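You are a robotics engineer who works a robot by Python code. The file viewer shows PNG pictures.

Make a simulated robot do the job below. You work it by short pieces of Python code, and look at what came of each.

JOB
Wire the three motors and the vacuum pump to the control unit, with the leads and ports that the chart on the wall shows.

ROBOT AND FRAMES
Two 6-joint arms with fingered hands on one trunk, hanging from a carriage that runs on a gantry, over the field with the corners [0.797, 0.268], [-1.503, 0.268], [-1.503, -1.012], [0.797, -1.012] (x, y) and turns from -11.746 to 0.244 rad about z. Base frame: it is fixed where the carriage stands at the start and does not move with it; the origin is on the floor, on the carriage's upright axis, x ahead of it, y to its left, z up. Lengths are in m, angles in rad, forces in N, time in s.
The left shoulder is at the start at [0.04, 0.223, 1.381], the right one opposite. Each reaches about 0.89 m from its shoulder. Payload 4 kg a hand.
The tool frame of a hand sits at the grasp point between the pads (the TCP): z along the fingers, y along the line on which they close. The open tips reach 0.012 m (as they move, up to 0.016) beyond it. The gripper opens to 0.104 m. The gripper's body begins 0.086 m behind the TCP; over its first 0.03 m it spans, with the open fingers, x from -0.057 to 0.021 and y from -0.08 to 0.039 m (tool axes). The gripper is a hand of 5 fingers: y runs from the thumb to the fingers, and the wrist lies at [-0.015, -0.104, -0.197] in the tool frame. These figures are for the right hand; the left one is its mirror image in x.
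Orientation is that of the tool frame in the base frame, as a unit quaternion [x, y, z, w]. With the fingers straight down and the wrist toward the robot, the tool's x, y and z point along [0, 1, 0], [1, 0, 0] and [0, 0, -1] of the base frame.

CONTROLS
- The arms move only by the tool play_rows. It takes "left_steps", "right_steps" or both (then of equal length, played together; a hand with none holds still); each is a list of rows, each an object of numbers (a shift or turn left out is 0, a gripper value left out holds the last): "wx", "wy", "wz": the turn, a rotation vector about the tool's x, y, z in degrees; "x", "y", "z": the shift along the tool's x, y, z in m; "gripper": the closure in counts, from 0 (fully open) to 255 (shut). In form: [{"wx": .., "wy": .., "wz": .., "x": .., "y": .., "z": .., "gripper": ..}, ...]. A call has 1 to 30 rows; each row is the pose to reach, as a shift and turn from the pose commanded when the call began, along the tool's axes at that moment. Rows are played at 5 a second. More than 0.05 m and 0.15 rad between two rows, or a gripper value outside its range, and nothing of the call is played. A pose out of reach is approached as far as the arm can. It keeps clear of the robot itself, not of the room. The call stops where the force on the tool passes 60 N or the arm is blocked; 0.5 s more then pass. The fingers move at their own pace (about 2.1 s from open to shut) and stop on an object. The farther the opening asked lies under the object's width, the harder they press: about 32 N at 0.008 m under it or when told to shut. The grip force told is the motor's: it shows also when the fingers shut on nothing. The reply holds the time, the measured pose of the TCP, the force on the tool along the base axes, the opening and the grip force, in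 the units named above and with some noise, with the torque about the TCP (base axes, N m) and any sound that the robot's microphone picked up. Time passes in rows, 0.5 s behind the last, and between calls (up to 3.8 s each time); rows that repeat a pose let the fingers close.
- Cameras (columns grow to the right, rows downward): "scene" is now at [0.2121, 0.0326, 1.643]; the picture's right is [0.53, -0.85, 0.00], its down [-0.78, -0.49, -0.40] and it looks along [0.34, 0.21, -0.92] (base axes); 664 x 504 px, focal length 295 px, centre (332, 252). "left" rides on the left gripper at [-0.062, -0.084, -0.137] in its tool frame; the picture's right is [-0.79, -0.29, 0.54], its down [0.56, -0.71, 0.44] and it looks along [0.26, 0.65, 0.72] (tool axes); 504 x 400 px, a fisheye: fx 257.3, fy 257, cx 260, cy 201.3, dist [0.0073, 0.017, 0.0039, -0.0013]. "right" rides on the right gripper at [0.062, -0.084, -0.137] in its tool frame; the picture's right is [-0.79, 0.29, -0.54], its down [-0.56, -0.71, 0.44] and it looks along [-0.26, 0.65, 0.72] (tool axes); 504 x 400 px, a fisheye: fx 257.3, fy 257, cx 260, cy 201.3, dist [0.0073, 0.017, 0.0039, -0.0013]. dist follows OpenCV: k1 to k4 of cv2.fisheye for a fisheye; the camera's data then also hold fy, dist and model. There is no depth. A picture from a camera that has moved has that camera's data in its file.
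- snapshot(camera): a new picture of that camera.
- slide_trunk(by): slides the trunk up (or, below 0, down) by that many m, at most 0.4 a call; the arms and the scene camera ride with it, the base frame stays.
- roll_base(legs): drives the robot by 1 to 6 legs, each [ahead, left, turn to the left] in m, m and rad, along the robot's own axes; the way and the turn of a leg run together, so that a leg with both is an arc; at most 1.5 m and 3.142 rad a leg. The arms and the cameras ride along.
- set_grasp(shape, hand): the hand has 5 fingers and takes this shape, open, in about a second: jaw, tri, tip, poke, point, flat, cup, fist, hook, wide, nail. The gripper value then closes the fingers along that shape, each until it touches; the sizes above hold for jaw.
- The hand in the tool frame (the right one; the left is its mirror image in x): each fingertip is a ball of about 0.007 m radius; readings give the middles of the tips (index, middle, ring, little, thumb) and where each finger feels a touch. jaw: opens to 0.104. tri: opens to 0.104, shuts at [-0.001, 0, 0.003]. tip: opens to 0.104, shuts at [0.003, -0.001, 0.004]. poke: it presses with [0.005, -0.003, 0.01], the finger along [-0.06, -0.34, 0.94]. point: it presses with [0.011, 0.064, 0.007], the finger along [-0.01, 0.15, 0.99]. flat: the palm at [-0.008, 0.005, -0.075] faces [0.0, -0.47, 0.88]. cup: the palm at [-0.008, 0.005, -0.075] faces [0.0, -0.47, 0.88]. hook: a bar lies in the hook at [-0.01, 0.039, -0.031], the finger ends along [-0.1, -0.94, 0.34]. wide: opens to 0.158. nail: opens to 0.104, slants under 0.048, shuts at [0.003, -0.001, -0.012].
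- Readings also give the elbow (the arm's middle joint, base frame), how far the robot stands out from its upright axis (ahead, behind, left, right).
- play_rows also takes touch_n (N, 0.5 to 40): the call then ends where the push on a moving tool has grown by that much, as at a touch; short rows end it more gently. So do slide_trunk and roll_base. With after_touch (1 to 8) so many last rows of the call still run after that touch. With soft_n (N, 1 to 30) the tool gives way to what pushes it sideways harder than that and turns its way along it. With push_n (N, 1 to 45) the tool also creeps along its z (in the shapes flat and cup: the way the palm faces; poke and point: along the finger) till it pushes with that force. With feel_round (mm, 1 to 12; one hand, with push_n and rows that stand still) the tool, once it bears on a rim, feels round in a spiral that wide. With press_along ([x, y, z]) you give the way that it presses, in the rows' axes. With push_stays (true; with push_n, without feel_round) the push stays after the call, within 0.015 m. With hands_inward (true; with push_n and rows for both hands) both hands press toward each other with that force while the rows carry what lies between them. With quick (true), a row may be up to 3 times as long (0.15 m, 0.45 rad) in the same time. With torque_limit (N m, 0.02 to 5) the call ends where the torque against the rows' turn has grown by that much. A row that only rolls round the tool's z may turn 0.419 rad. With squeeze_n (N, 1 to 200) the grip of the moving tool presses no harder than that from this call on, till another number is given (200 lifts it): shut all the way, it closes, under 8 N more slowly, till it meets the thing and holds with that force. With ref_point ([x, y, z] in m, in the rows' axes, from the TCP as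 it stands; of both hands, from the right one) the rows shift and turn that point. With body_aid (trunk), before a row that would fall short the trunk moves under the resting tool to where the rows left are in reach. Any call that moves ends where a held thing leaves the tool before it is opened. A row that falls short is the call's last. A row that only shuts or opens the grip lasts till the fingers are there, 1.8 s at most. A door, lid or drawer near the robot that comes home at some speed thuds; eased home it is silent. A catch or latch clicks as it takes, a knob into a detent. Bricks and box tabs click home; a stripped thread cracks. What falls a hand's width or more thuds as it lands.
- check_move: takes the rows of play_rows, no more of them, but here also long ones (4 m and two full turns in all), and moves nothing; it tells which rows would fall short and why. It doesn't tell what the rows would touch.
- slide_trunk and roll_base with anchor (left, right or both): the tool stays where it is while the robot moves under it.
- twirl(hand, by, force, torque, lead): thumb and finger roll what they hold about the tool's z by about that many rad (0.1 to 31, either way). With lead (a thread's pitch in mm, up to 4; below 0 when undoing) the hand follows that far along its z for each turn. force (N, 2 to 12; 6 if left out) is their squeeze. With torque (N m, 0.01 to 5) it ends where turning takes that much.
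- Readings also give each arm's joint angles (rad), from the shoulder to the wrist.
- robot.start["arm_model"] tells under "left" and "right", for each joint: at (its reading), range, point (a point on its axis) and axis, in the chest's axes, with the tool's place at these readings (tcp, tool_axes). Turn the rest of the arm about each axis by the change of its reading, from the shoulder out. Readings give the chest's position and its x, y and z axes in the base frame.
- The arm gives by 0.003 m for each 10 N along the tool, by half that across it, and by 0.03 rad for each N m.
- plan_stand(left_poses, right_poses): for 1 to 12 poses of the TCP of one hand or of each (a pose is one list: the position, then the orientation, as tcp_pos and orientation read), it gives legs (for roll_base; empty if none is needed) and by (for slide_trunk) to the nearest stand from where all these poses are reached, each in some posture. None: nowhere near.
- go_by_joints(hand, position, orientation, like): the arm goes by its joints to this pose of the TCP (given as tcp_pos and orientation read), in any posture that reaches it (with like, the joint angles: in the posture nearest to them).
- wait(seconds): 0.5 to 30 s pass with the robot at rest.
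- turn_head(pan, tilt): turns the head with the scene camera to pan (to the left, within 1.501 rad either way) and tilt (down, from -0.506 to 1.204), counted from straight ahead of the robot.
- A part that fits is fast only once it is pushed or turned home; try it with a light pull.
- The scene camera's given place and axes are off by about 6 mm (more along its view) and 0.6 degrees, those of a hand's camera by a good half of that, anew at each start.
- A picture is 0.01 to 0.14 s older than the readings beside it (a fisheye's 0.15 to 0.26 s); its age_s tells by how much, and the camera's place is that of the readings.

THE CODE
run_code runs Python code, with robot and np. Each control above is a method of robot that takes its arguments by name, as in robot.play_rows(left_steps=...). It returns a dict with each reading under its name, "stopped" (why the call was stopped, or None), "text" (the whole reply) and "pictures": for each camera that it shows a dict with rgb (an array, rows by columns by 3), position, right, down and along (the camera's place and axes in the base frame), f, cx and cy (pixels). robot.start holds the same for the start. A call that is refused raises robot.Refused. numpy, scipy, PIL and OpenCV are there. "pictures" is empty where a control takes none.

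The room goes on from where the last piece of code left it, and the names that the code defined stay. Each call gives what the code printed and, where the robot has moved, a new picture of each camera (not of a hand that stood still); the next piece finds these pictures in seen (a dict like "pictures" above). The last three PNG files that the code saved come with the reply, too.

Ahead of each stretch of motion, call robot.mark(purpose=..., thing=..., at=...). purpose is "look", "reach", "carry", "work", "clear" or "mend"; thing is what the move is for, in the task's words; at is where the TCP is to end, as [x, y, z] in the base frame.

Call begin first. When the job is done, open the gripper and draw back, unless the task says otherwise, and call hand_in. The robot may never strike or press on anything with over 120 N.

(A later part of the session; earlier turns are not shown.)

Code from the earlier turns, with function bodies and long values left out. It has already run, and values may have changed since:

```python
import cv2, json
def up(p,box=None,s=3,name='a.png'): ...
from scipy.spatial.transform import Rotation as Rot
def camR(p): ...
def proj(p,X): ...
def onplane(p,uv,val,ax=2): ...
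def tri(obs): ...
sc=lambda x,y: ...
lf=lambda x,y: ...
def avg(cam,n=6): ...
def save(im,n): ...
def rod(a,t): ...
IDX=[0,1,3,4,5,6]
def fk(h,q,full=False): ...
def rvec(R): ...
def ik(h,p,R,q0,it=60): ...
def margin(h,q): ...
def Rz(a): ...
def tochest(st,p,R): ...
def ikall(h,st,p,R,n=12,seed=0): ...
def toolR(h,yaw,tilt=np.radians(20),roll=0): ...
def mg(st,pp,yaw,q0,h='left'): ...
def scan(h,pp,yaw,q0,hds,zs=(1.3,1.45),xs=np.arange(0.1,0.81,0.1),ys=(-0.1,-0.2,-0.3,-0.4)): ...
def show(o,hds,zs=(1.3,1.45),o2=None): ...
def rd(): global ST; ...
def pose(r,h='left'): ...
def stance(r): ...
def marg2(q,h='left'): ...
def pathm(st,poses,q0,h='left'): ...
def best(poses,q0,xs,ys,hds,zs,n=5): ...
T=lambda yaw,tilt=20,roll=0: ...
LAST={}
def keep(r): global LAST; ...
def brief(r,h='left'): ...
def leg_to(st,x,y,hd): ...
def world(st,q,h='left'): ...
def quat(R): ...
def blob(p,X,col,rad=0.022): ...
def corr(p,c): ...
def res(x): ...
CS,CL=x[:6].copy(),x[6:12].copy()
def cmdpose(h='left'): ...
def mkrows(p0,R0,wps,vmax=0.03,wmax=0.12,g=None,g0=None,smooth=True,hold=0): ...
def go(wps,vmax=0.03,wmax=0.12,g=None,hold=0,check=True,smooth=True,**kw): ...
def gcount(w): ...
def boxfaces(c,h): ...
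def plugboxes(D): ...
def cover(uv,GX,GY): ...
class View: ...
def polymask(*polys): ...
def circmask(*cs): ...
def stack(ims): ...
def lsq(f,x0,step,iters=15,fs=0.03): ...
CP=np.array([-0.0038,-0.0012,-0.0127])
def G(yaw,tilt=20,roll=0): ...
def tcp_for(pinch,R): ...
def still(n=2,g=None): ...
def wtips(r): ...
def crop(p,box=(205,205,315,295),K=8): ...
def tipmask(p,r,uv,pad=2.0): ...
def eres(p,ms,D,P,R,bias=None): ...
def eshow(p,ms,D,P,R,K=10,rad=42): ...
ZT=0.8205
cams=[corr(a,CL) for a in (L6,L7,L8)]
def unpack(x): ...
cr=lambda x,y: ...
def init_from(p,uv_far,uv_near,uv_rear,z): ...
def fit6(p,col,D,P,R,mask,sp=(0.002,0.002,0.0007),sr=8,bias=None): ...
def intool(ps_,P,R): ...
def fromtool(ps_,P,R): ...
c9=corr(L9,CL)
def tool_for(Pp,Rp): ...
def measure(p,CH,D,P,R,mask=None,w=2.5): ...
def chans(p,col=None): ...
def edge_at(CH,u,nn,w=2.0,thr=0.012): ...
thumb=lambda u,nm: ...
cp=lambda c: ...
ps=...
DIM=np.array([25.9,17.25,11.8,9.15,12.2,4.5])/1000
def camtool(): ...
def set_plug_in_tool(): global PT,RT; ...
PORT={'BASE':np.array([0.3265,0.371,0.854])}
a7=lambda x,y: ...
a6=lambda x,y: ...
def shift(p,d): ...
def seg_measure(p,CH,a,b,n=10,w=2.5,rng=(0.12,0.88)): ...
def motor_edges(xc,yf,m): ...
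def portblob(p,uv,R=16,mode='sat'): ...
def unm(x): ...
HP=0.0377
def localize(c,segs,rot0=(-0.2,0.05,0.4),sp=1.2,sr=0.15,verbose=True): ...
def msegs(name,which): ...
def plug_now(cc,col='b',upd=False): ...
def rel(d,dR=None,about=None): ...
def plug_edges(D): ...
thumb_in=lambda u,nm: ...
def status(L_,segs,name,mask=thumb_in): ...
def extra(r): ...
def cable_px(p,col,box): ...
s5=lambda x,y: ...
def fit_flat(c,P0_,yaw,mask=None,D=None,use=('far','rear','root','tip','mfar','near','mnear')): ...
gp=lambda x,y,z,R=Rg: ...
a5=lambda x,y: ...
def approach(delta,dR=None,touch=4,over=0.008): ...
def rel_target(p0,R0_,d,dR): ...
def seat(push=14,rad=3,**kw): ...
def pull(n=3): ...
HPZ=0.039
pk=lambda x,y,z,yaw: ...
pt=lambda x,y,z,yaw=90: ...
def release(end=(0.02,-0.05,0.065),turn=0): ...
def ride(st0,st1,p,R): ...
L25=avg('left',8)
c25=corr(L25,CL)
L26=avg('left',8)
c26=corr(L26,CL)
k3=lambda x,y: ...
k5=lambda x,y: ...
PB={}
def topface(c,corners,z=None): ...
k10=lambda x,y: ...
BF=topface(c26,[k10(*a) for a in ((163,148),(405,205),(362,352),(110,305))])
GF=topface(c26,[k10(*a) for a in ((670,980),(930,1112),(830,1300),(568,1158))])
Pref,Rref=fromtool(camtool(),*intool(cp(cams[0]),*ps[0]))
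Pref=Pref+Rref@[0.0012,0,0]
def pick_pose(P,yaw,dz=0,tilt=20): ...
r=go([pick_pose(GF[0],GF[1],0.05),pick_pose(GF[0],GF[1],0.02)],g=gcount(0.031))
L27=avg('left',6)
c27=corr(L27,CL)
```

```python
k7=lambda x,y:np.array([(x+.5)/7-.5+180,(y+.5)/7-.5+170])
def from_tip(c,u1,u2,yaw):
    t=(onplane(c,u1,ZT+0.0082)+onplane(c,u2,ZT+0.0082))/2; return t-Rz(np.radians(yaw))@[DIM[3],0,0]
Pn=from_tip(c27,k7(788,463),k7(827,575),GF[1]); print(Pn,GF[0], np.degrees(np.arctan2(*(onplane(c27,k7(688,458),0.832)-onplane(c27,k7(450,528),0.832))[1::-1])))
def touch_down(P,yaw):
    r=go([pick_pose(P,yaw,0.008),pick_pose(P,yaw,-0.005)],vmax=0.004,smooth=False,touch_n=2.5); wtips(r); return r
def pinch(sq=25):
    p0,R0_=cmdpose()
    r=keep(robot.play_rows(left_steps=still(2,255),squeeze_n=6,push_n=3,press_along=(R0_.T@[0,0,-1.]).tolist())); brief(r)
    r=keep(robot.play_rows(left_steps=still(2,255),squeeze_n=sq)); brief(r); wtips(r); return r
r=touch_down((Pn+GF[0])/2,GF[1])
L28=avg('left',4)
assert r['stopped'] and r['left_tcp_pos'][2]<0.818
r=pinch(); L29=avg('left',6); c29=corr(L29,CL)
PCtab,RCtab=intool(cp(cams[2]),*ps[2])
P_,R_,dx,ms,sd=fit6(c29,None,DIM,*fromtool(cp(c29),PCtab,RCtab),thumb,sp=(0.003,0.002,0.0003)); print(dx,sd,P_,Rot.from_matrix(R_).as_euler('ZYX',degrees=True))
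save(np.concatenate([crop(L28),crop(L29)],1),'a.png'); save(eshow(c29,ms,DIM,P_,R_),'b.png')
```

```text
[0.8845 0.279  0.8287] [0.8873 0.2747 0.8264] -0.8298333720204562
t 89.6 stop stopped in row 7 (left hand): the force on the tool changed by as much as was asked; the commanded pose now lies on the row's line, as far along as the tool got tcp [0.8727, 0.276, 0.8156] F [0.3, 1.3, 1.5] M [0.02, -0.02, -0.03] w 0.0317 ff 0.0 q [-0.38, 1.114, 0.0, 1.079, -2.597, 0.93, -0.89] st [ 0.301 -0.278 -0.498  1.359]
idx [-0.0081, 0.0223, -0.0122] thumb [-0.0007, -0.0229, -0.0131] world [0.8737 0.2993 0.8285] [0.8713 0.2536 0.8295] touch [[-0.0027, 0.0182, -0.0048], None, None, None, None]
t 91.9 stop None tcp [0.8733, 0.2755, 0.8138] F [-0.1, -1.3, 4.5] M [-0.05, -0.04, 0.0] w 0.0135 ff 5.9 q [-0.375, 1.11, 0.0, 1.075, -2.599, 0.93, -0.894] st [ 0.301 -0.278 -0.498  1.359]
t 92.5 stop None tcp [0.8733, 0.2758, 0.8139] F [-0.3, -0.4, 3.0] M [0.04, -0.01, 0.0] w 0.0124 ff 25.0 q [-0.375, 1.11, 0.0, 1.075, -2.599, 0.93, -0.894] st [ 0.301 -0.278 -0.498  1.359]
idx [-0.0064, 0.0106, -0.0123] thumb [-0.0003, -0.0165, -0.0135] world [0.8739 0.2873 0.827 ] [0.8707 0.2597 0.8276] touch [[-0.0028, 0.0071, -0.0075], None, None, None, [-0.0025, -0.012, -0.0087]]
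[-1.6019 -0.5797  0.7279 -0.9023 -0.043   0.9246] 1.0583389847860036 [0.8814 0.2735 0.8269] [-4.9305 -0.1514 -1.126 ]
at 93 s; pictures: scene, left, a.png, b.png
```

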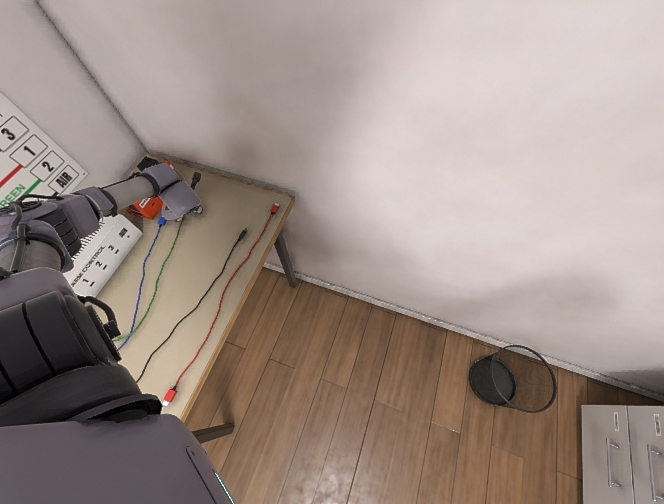

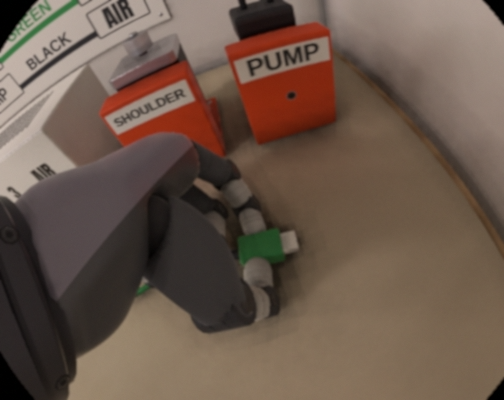

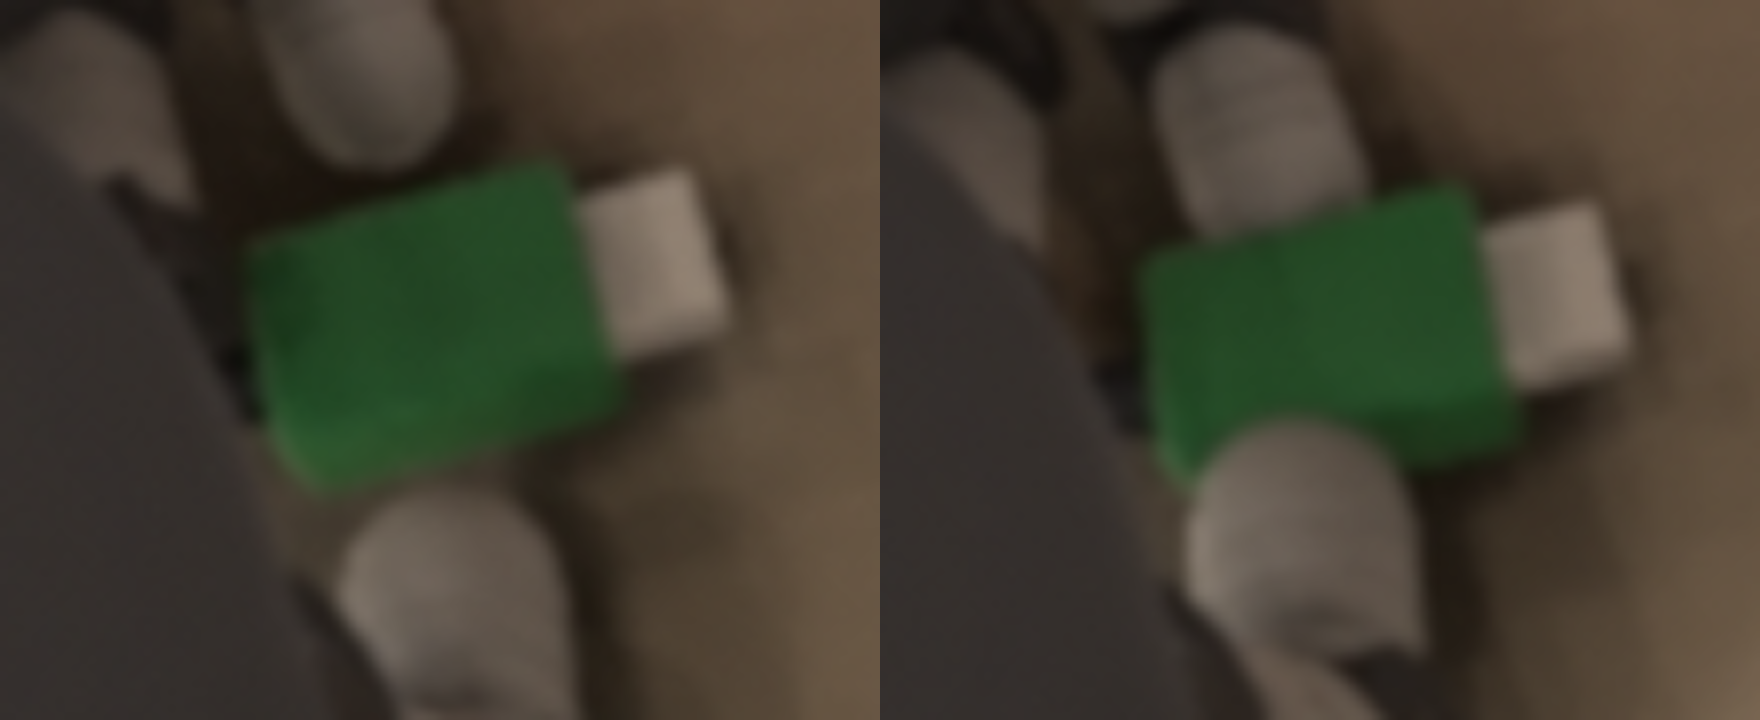

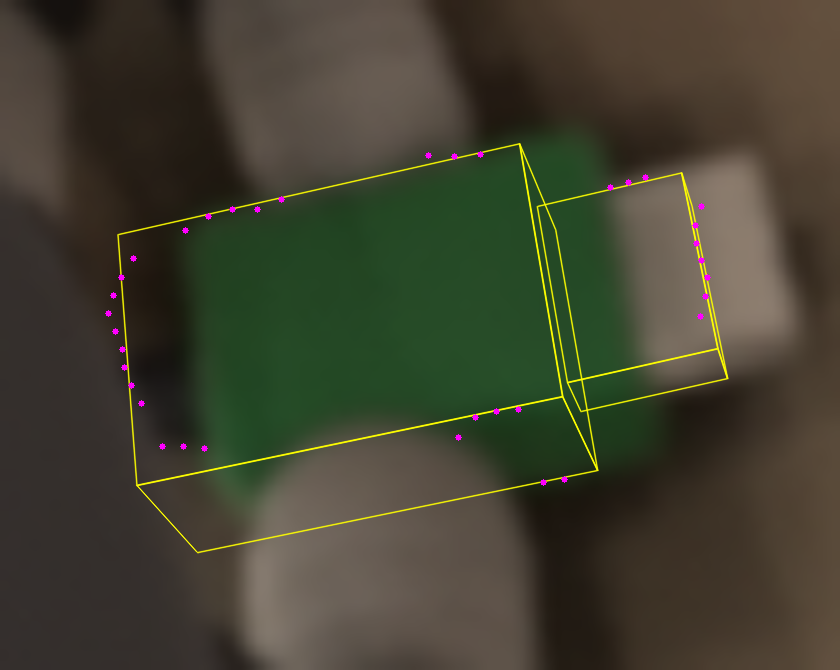

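```python
def fit_hand(c,PC0,RC0,mask=None,sp=(0.003,0.002,0.0005),offs=(-2,0,2,4)):
    mask=mask or thumb; best_=None
    for ox in offs:
        Pp,Rp=fromtool(cp(c),PC0,RC0); o=fit6(c,None,DIM,Pp+Rp@[ox/1000,0,0],Rp,mask,sp=sp)
        e=eres(c,o[3],DIM,o[0],o[1]); sc_=sum(np.sqrt(m[4]) for m,a in zip(o[3],e) if abs(a)<0.6)
        if best_ is None or sc_>best_[0]: best_=(sc_,ox,o)
    sc_,ox,o=best_; print('fit: off',ox,o[2].round(2),'sd',round(o[4],2),'P',o[0],'ypr',Rot.from_matrix(o[1]).as_euler('ZYX',degrees=True).round(1)); return o
P_,R_,dx,ms,sd=fit_hand(c29,PCtab,RCtab,sp=(0.003,0.002,0.0003)); im0=eshow(c29,ms,DIM,P_,R_)
PC,RC=intool(cp(c29),P_,R_); set_plug_in_tool()
robot.mark(purpose="carry",thing="green lead to port 2",at=pt(*PORT['2'])[0].tolist())
p0,R0_=cmdpose()
r=go([(p0+[-0.003,0,0.035],R0_),pt(0.83,0.25,0.885,20),pt(0.74,0.225,0.89,52),pt(0.64,0.265,0.88,85),pt(0.605,0.295,0.868,90)],g=255,squeeze_n=25); wtips(r)
L30=avg('left',8); c30=corr(L30,CL); A30=avg('scene',3)
P_,R_,dx,ms,sd=fit_hand(c30,PC,RC,offs=(-1,0,1))
save(np.concatenate([im0,eshow(c30,ms,DIM,P_,R_)],1),'a.png'); up(L30,(200,60,504,400),4,'b.png')
```

```text
fit: off 4 [-0.92 -0.8   1.55  1.87  0.88  1.78] sd 0.21 P [0.8861 0.2728 0.8277] ypr [-4.1  0.7  1.7]
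Traceback (most recent call last):
  File "code57", line 13, in <module>
    r=go([(p0+[-0.003,0,0.035],R0_),pt(0.83,0.25,0.885,20),pt(0.74,0.225,0.89,52),pt(0.64,0.265,0.88,85),pt(0.605,0.295,0.868,90)],g=255,squeeze_n=25); wtips(r)
  File "code17", line 29, in go
    assert m>-0.25 and len(qs)==len(poses),('ik',m,len(qs),len(poses))
           ^^^^^^^^^^^^^^^^^^^^^^^^^^^^^^^
AssertionError: ('ik', -1, 13, 19)
at 93 s; pictures: none, as the robot has not moved
```

```python
def test(wps,st=None,q=None,start=None,show=True):
    p0,R0_=start or cmdpose(); rows,poses=mkrows(p0,R0_,wps); m,qs=pathm(st or stance(LAST),poses,np.array(LAST['left_joint angles']) if q is None else q)
    if show: print(round(m,2),len(qs),len(poses),[x[IDX].round(2).tolist() for x in qs[::4]+qs[-1:]])
    return m,qs
p0,R0_=cmdpose()
for wps in ([(p0+[-0.003,0,0.03],R0_),pt(0.83,0.255,0.872,25),pt(0.75,0.245,0.872,60),pt(0.66,0.275,0.868,88),pt(0.605,0.305,0.862,90)],
            [(p0+[-0.003,0,0.03],R0_),pt(0.84,0.255,0.872,30),pt(0.77,0.25,0.872,70),pt(0.68,0.28,0.868,90),pt(0.605,0.31,0.862,90)]):
    test(wps)
```

```text
-1 18 20 [[-0.46, 1.19, 1.15, -2.54, 0.94, -0.83], [-0.53, 1.25, 1.28, -2.43, 1.17, -0.51], [-0.52, 1.24, 1.32, -2.28, 1.41, -0.17], [-0.6, 1.26, 1.29, -2.01, 1.48, 0.17], [-0.91, 1.36, 1.23, -1.58, 1.28, 0.36], [-1.06, 1.41, 1.24, -1.47, 1.16, 0.35]]
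-1 19 21 [[-0.46, 1.19, 1.15, -2.54, 0.94, -0.83], [-0.46, 1.22, 1.24, -2.46, 1.19, -0.56], [-0.38, 1.18, 1.23, -2.36, 1.46, -0.27], [-0.33, 1.15, 1.15, -2.2, 1.63, 0.03], [-0.71, 1.27, 1.13, -1.71, 1.43, 0.31], [-1.01, 1.38, 1.19, -1.49, 1.21, 0.32]]
at 93 s; pictures: none, as the robot has not moved
```

```python
wps=[(p0+[-0.003,0,0.03],R0_),pt(0.83,0.25,0.875,28),pt(0.75,0.245,0.875,68),pt(0.68,0.30,0.864,90)]
test(wps)
r=go(wps,g=255,squeeze_n=25); wtips(r)
L30=avg('left',8); c30=corr(L30,CL)
P_,R_,dx,ms,sd=fit_hand(c30,PC,RC,offs=(-1,0,1))
save(np.concatenate([im0,eshow(c30,ms,DIM,P_,R_)],1),'a.png'); up(L30,(200,60,504,400),4,'b.png')
```

```text
0.33 18 18 [[-0.46, 1.18, 1.15, -2.54, 0.94, -0.83], [-0.51, 1.25, 1.28, -2.44, 1.19, -0.51], [-0.47, 1.23, 1.31, -2.3, 1.44, -0.19], [-0.47, 1.21, 1.25, -2.1, 1.57, 0.11], [-0.66, 1.25, 1.1, -1.78, 1.44, 0.24], [-0.7, 1.25, 1.05, -1.71, 1.42, 0.25]]
t 96.6 stop None tcp [0.6757, 0.285, 0.8494] F [1.0, -0.2, 0.0] M [0.02, -0.02, -0.01] w 0.0108 ff 11.2 q [-0.693, 1.251, 0.0, 1.049, -1.719, 1.424, 0.251] st [ 0.301 -0.278 -0.498  1.359]
idx [-0.007, 0.0108, -0.0108] thumb [0.0001, -0.0163, -0.0131] world [0.6635 0.2856 0.861 ] [0.6915 0.2831 0.863 ] touch [[-0.0049, 0.0057, -0.0104], None, None, None, [-0.0013, -0.0107, -0.0123]]
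fit: off -1 [ 0.76  1.59 -3.14 -4.87 -0.4  -0.19] sd 0.45 P [0.6769 0.2991 0.8603] ypr [89.9 -0.5 -4.7]
at 97 s; pictures: scene, left, a.png, b.png
```

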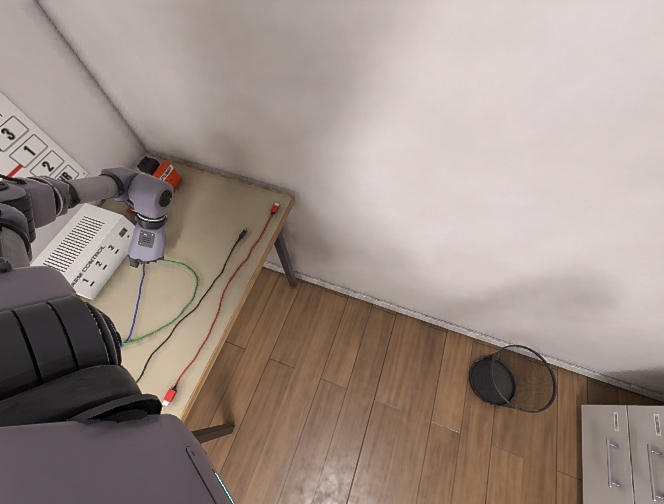

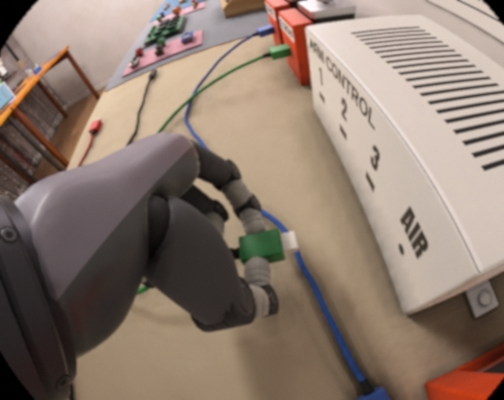

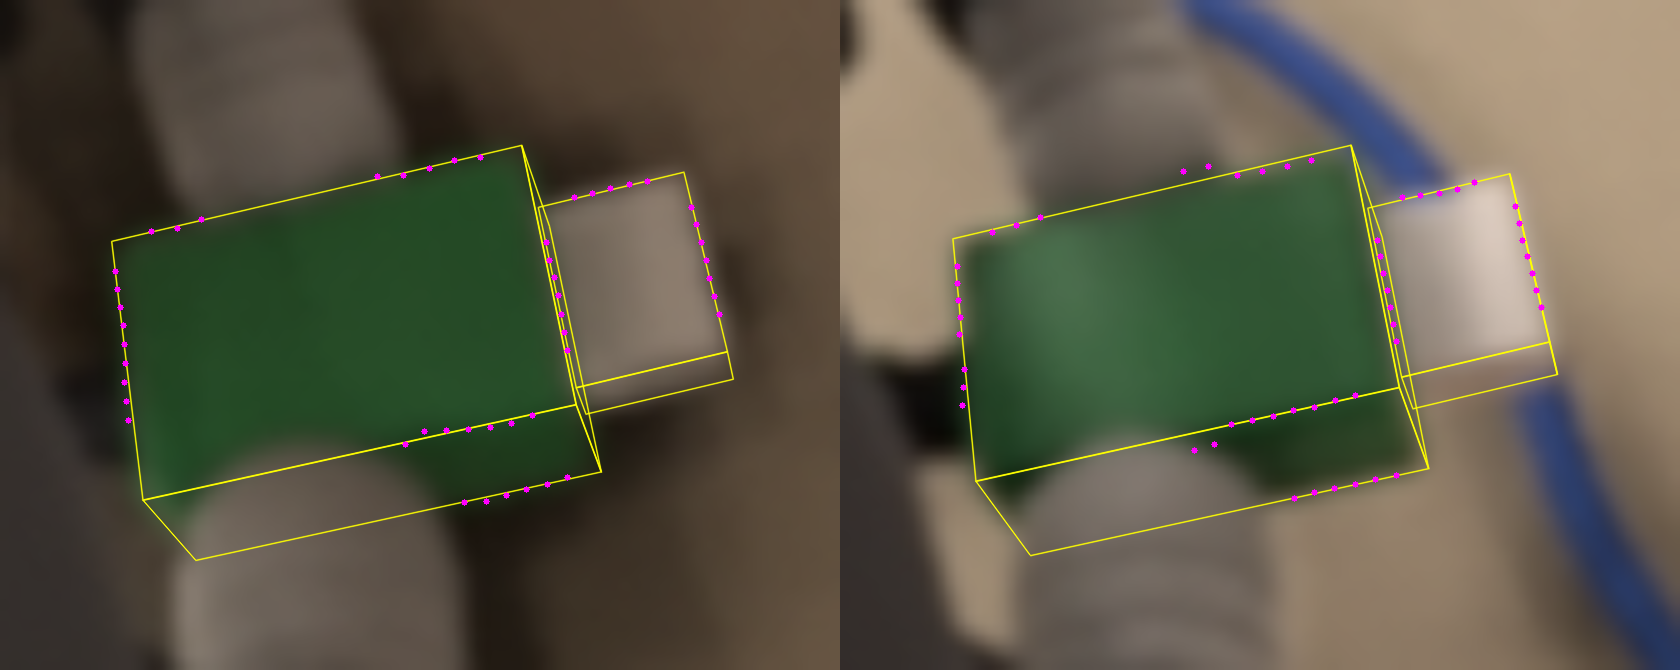

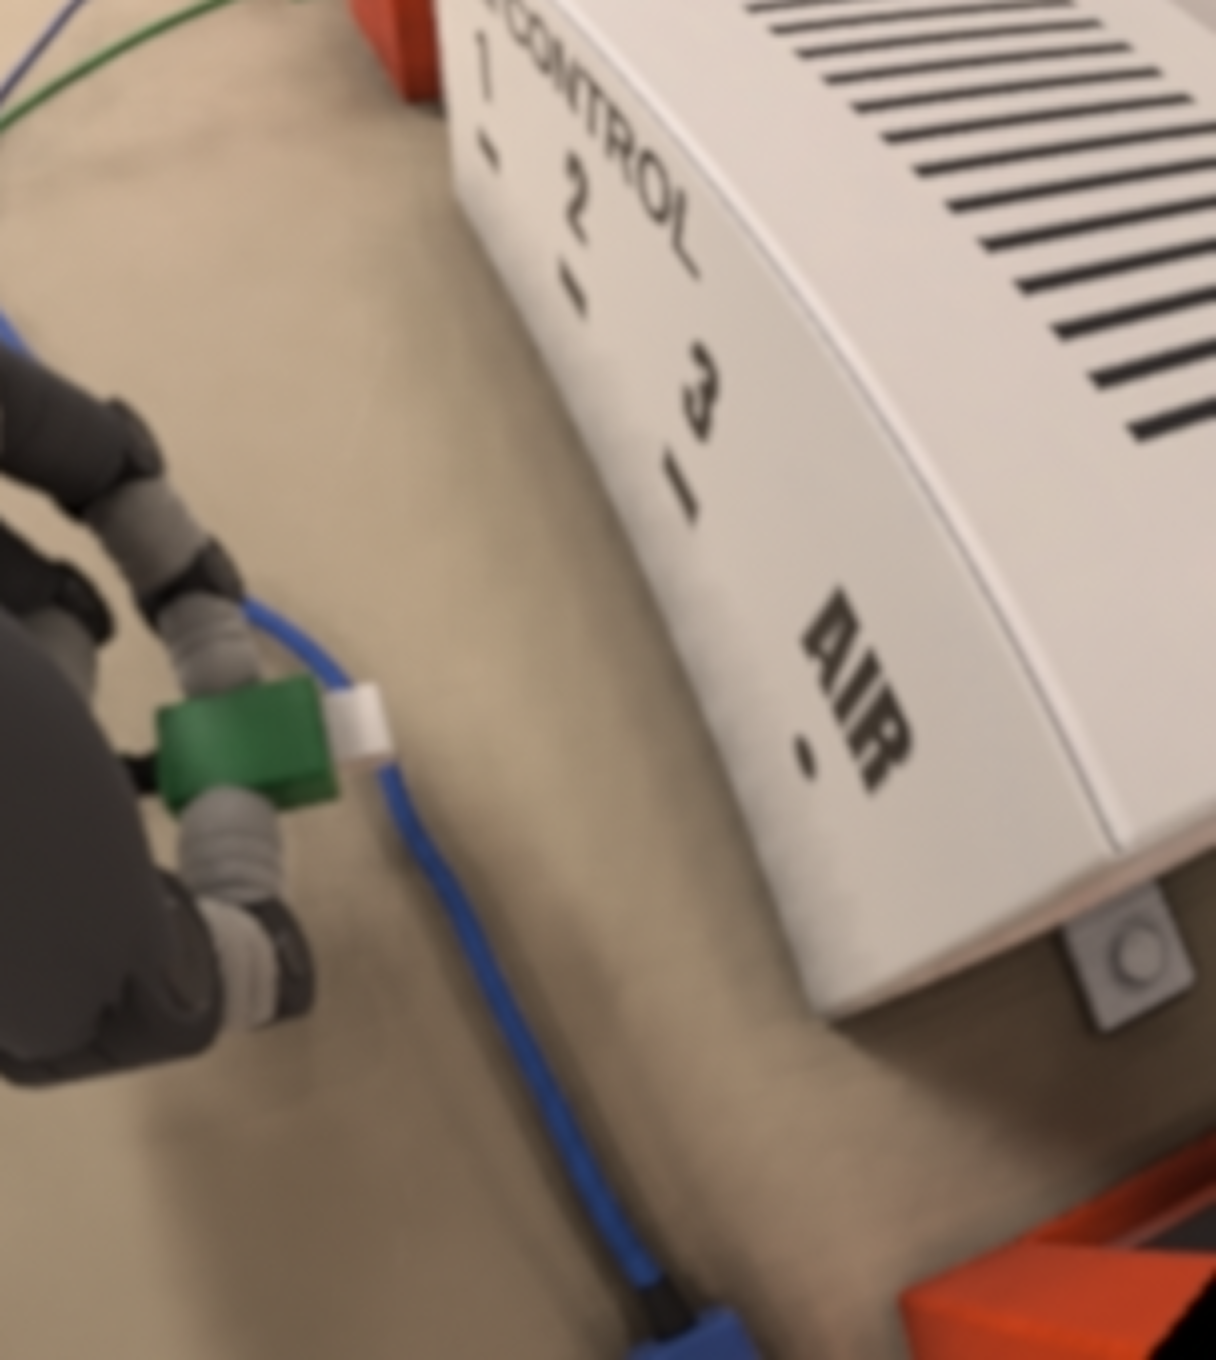

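```python
# hold the plug's height in the pinch at the value it had in the first two grasps
Pz=fit6(c9,None,DIM,*fromtool(cp(c9),PCtab,RCtab),thumb); PCb,RCb=intool(cp(c9),Pz[0],Pz[1])
def refit(c,offs=(-2,0,2,4),R0c=None):
    global PC,RC
    o=fit_hand(c,PCb,RCb if R0c is None else R0c,sp=(0.003,0.002,0.00012),offs=offs); PC,RC=intool(cp(c),o[0],o[1]); set_plug_in_tool(); return o
o=refit(c30)
st=stance(LAST)
r=keep(robot.roll_base(legs=[leg_to(st,st[0]-0.078,st[1]+0.012,st[2])])); brief(r); wtips(r)
L31=avg('left',8); c31=corr(L31,CL)
def aim(c,name,mode='lum',show=True):
    uv=proj(c,PORT[name]); u,_=portblob(c,uv,14,mode); port=onplane(c,u,ZT+HPZ-0.0008)
    Pp,Rp=fromtool(cp(c),PC,RC); tip=Pp+Rp@[DIM[3],0,0]; p_,R_=cmdpose(); t=LAST['left_fingertips']; pz=(p_+R_@(np.array(t[0])+t[4])/2)[2]
    print('port px',uv.round(1),u.round(1),'port',port,'tip',tip,'ypr',Rot.from_matrix(Rp).as_euler('ZYX',degrees=True).round(1),'pinch z',round(pz,4),round((p_+R_@CP)[2],4))
    if show:
        im=crop(c,(220,150,420,310),7).copy()
        for q,col in ((u,(255,0,0)),(proj(c,tip),(0,255,255))): cv2.drawMarker(im,tuple(np.round((q-[220,150]+.5)*7-.5).astype(int).tolist()),col,cv2.MARKER_CROSS,14,1)
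        save(im,'a.png')
    return port,tip,Rp,pz
o=refit(c31); save(eshow(c31,o[3],DIM,o[0],o[1]),'b.png')
port,tip,Rp,pz=aim(c31,'2')
```

```text
fit: off 2 [ 1.1   0.73 -0.05  0.13 -1.73 -0.84] sd 0.39 P [0.6773 0.2992 0.861 ] ypr [89.4 -1.9 -5. ]
t 97.9 stop None tcp [0.5991, 0.297, 0.8491] F [1.0, 0.1, 0.2] M [0.0, -0.02, 0.02] w 0.0108 ff 11.3 q [-0.691, 1.251, 0.0, 1.051, -1.721, 1.426, 0.25] st [ 0.224 -0.267 -0.498  1.359]
idx [-0.007, 0.0108, -0.0108] thumb [0.0001, -0.0163, -0.0131] world [0.587  0.2976 0.8607] [0.6149 0.2951 0.8627] touch [[-0.0047, 0.0054, -0.0103], None, None, None, [-0.0006, -0.0106, -0.012]]
fit: off 2 [ 1.11  0.82 -0.04  0.01 -2.16 -0.7 ] sd 0.38 P [0.5993 0.3115 0.8603] ypr [89.5 -2.3 -5.1]
port px [368.4 221.5] [366.7 222.4] port [0.5992 0.3672 0.8587] tip [0.5993 0.3206 0.8606] ypr [89.5 -2.3 -5.1] pinch z 0.8617 0.8624
at 98 s; pictures: scene, right, left, b.png, a.png
```

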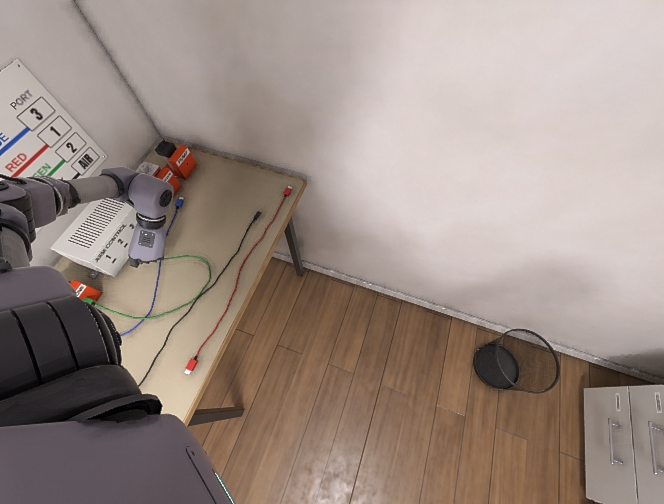

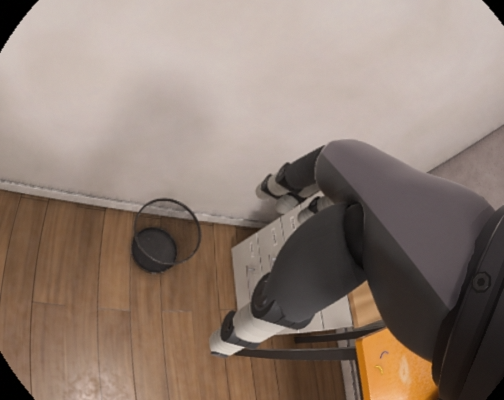

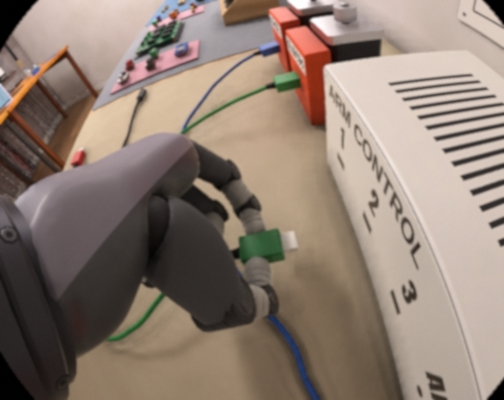

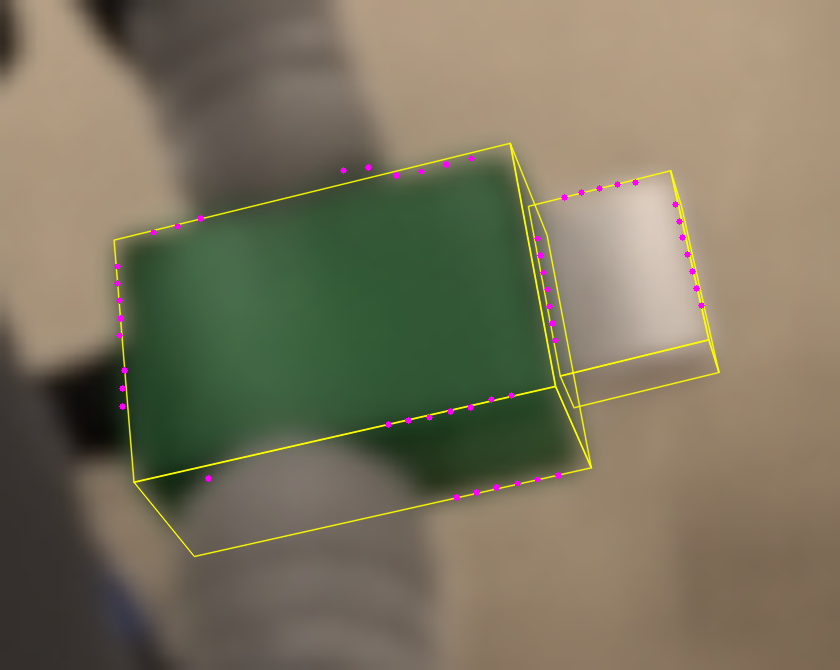

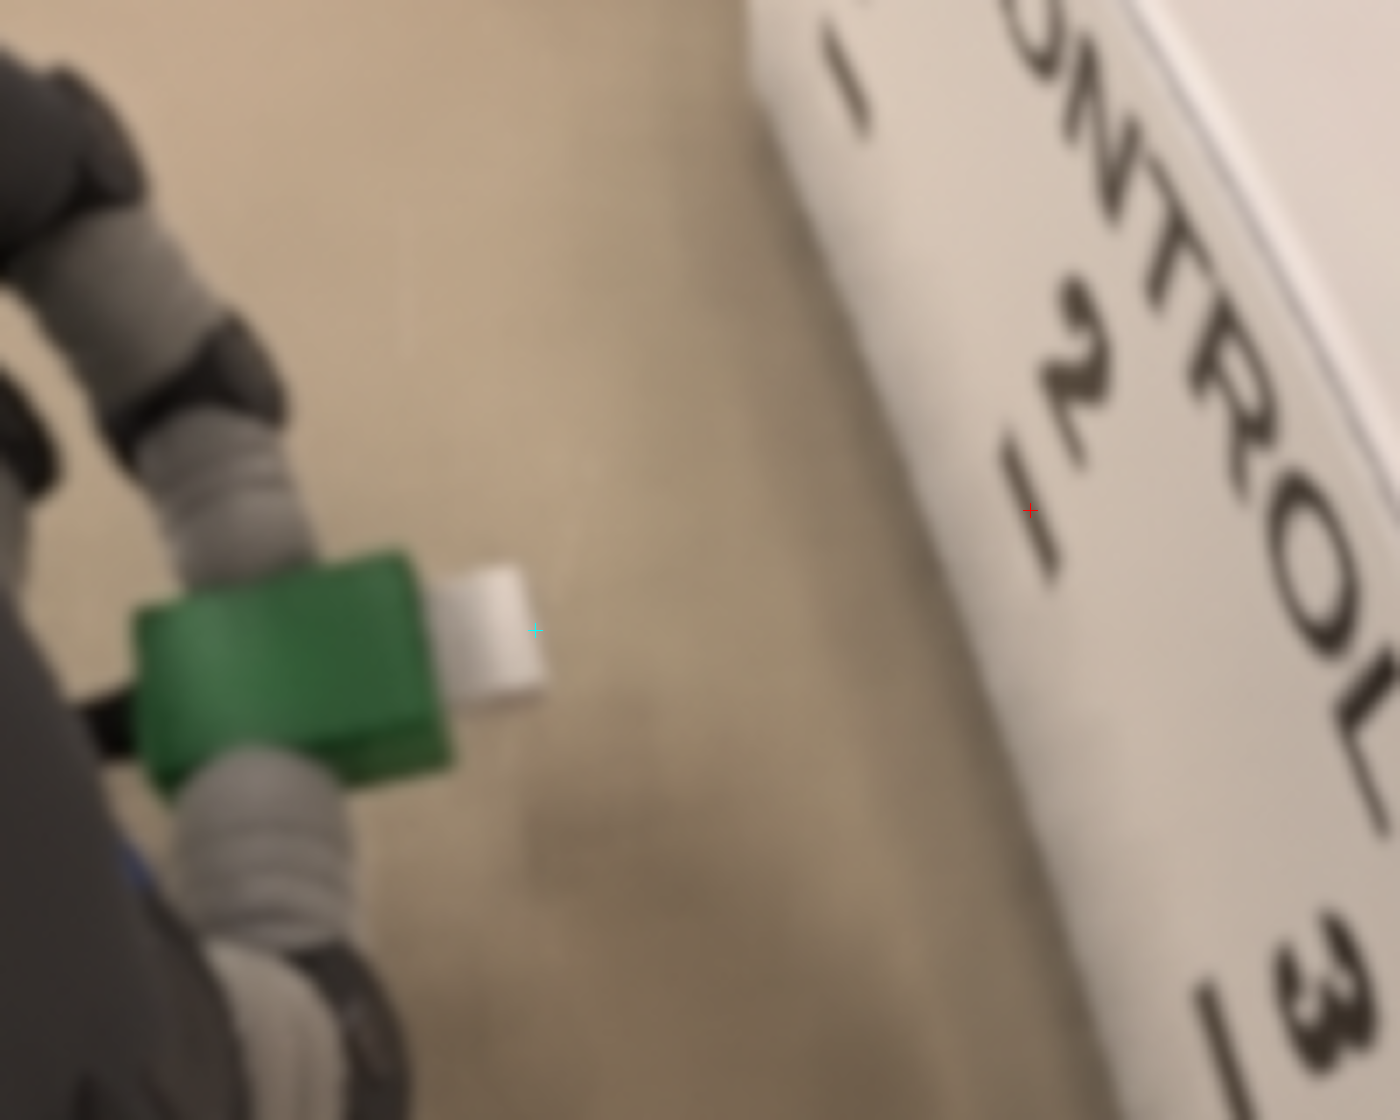

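```python
def level(Rp,fp=0.6):
    y,p_,r_=Rot.from_matrix(Rp).as_euler('ZYX',degrees=True); return Rot.from_euler('ZYX',[89.6,p_*(1-fp),0],degrees=True).as_matrix()@Rp.T
robot.mark(purpose="work",thing="green lead into port 2",at=(cmdpose()[0]+[0,0.056,-0.001]).tolist())
r=approach([-0.0001,0.0468,-0.0012],level(Rp)); wtips(r)
L32=avg('left',3)
r=seat()
L33=avg('left',4); save(np.concatenate([crop(L32,(220,180,330,300)),crop(L33,(220,180,330,300))],1),'a.png')
```

```text
t 102.0 stop stopped in row 18 (left hand): the force on the tool changed by as much as was asked; the commanded pose now lies on the row's line, as far along as the tool got tcp [0.5988, 0.3466, 0.8486] F [1.1, -1.2, -2.1] M [-0.02, 0.01, -0.03] w 0.0106 ff 25.3 q [-0.456, 1.162, 0.0, 0.749, -1.913, 1.569, -0.014] st [ 0.223 -0.268 -0.498  1.359]
["stopped in row 18 (left hand): the force on the tool changed by as much as was asked; the commanded pose now lies on the row's line, as far along as the tool got"]
past expected mouth (mm) [0.7 3.1 0. ]
idx [-0.0079, 0.0103, -0.0116] thumb [0.0001, -0.0163, -0.0131] world [0.5881 0.3481 0.8622] [0.6157 0.3451 0.8609] touch [[-0.0039, 0.0068, -0.0085], None, None, None, [-0.0017, -0.0116, -0.0092]]
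t 107.5 stop stopped in row 3 (left hand): it sank and bears again, or is held from two sides; the commanded pose is now the measured one tcp [0.5985, 0.3523, 0.8482] F [2.4, -3.6, 0.2] M [0.02, 0.02, -0.04] w 0.0101 ff 24.9 q [-0.529, 1.18, 0.0, 0.845, -1.934, 1.504, 0.119] st [ 0.224 -0.268 -0.498  1.359]
idx [-0.0072, 0.0102, -0.0097] thumb [0.0001, -0.0163, -0.0131] world [0.5874 0.3529 0.8595] [0.6148 0.3491 0.8609] touch [[-0.0032, 0.0062, -0.0079], None, None, None, [-0.0007, -0.011, -0.0101]]
['the left tool went since the first touch: [0.0002, 0.0049, 0.0]', 'stopped in row 3 (left hand): it sank and bears again, or is held from two sides; the commanded pose is now the measured one']
moved [-0.3  5.7 -0.4] turned [ 5.9 -2.3 -1.2]
at 107 s; pictures: scene, left, a.png
```

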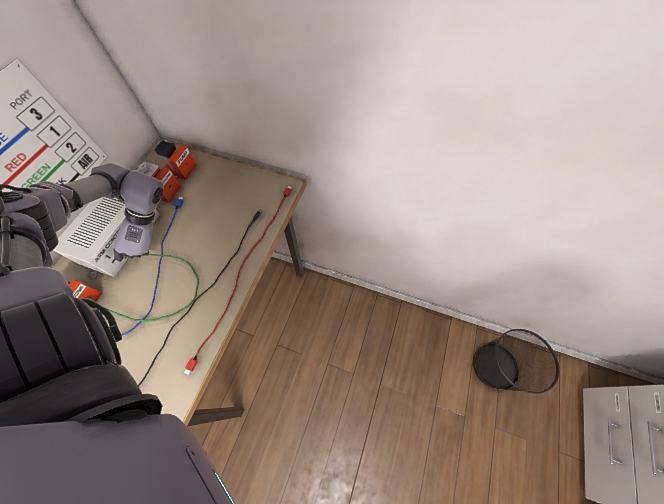

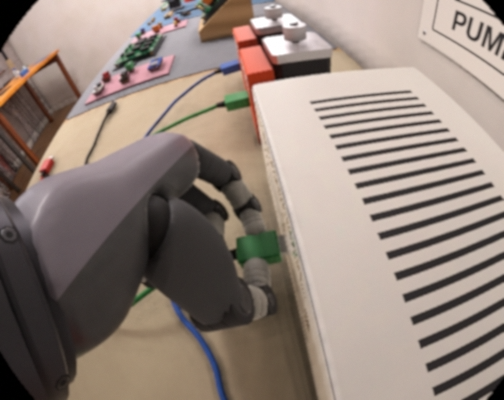

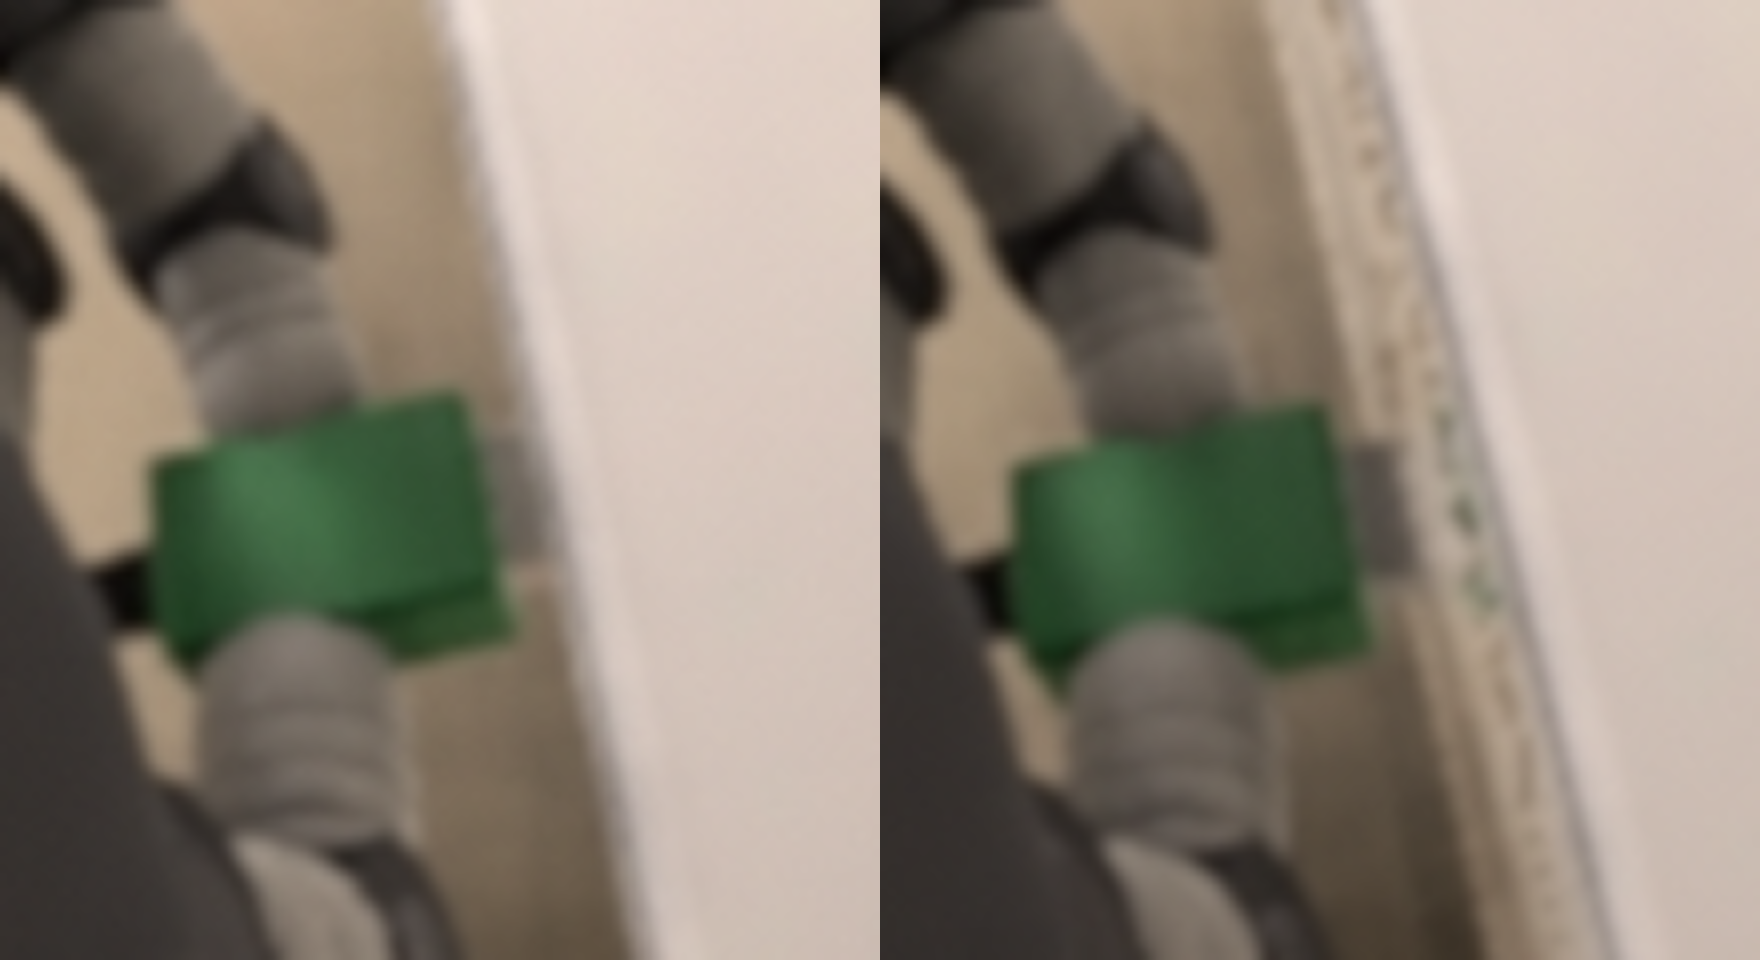

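```python
c33=corr(L33,CL)
o=fit_hand(c33,PC,RC,mask=thumb_in,sp=(0.003,0.002,0.0003),offs=(-3,-2,0))
def push_turn(rotvec_deg,push=18,n=4,hold=4,lead=0.019,d=(0,0,0),**kw):
    p0,R0_=cmdpose(); mouth=p0+R0_@CP+[0,lead,0]; rows=[]
    for i in range(1,n+1):
        dR=Rot.from_rotvec(np.radians(rotvec_deg)*i/n).as_matrix(); p1=mouth+np.array(d)*i/n-dR@(mouth-p0); dd=R0_.T@(p1-p0); w=np.degrees(Rot.from_matrix(R0_.T@dR@R0_).as_rotvec())
        rows.append(dict(x=float(dd[0]),y=float(dd[1]),z=float(dd[2]),wx=float(w[0]),wy=float(w[1]),wz=float(w[2])))
    rows+=[dict(rows[-1]) for _ in range(hold)]
    r=keep(robot.play_rows(left_steps=rows,push_n=push,press_along=(R0_.T@[0,1.,0]).tolist(),**kw)); brief(r); wtips(r); extra(r)
    print('moved',((pose(r)[0]-p0)*1000).round(1),'turned',(Rot.from_matrix(pose(r)[1]@R0_.T).as_rotvec()*57.3).round(1)); return r
r=push_turn((-4,1.5,0.8))
L34=avg('left',4); save(np.concatenate([crop(L33,(220,180,330,300)),crop(L34,(220,180,330,300))],1),'a.png')
```

```text
fit: off -2 [-0.07 -0.7  -0.03 -1.03 -1.59 -1.94] sd 0.4 P [0.6014 0.3617 0.86  ] ypr [86.6 -8.7 -3.2]
t 109.2 stop None tcp [0.5971, 0.3538, 0.8488] F [0.1, -16.3, 2.9] M [0.16, -0.03, -0.08] w 0.0108 ff 25.2 q [-0.449, 1.161, 0.0, 0.73, -1.946, 1.553, -0.009] st [ 0.222 -0.269 -0.498  1.357]
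idx [-0.0075, 0.0089, -0.0116] thumb [0.0001, -0.0163, -0.0131] world [0.5878 0.3548 0.8623] [0.6139 0.3517 0.8611] touch [[-0.004, 0.0056, -0.008], None, None, None, [-0.0021, -0.0122, -0.0083]]
['heard: snap']
moved [-1.4  1.5  0.6] turned [-3.9  2.1  0.9]
at 109 s; pictures: scene, left, a.png
```

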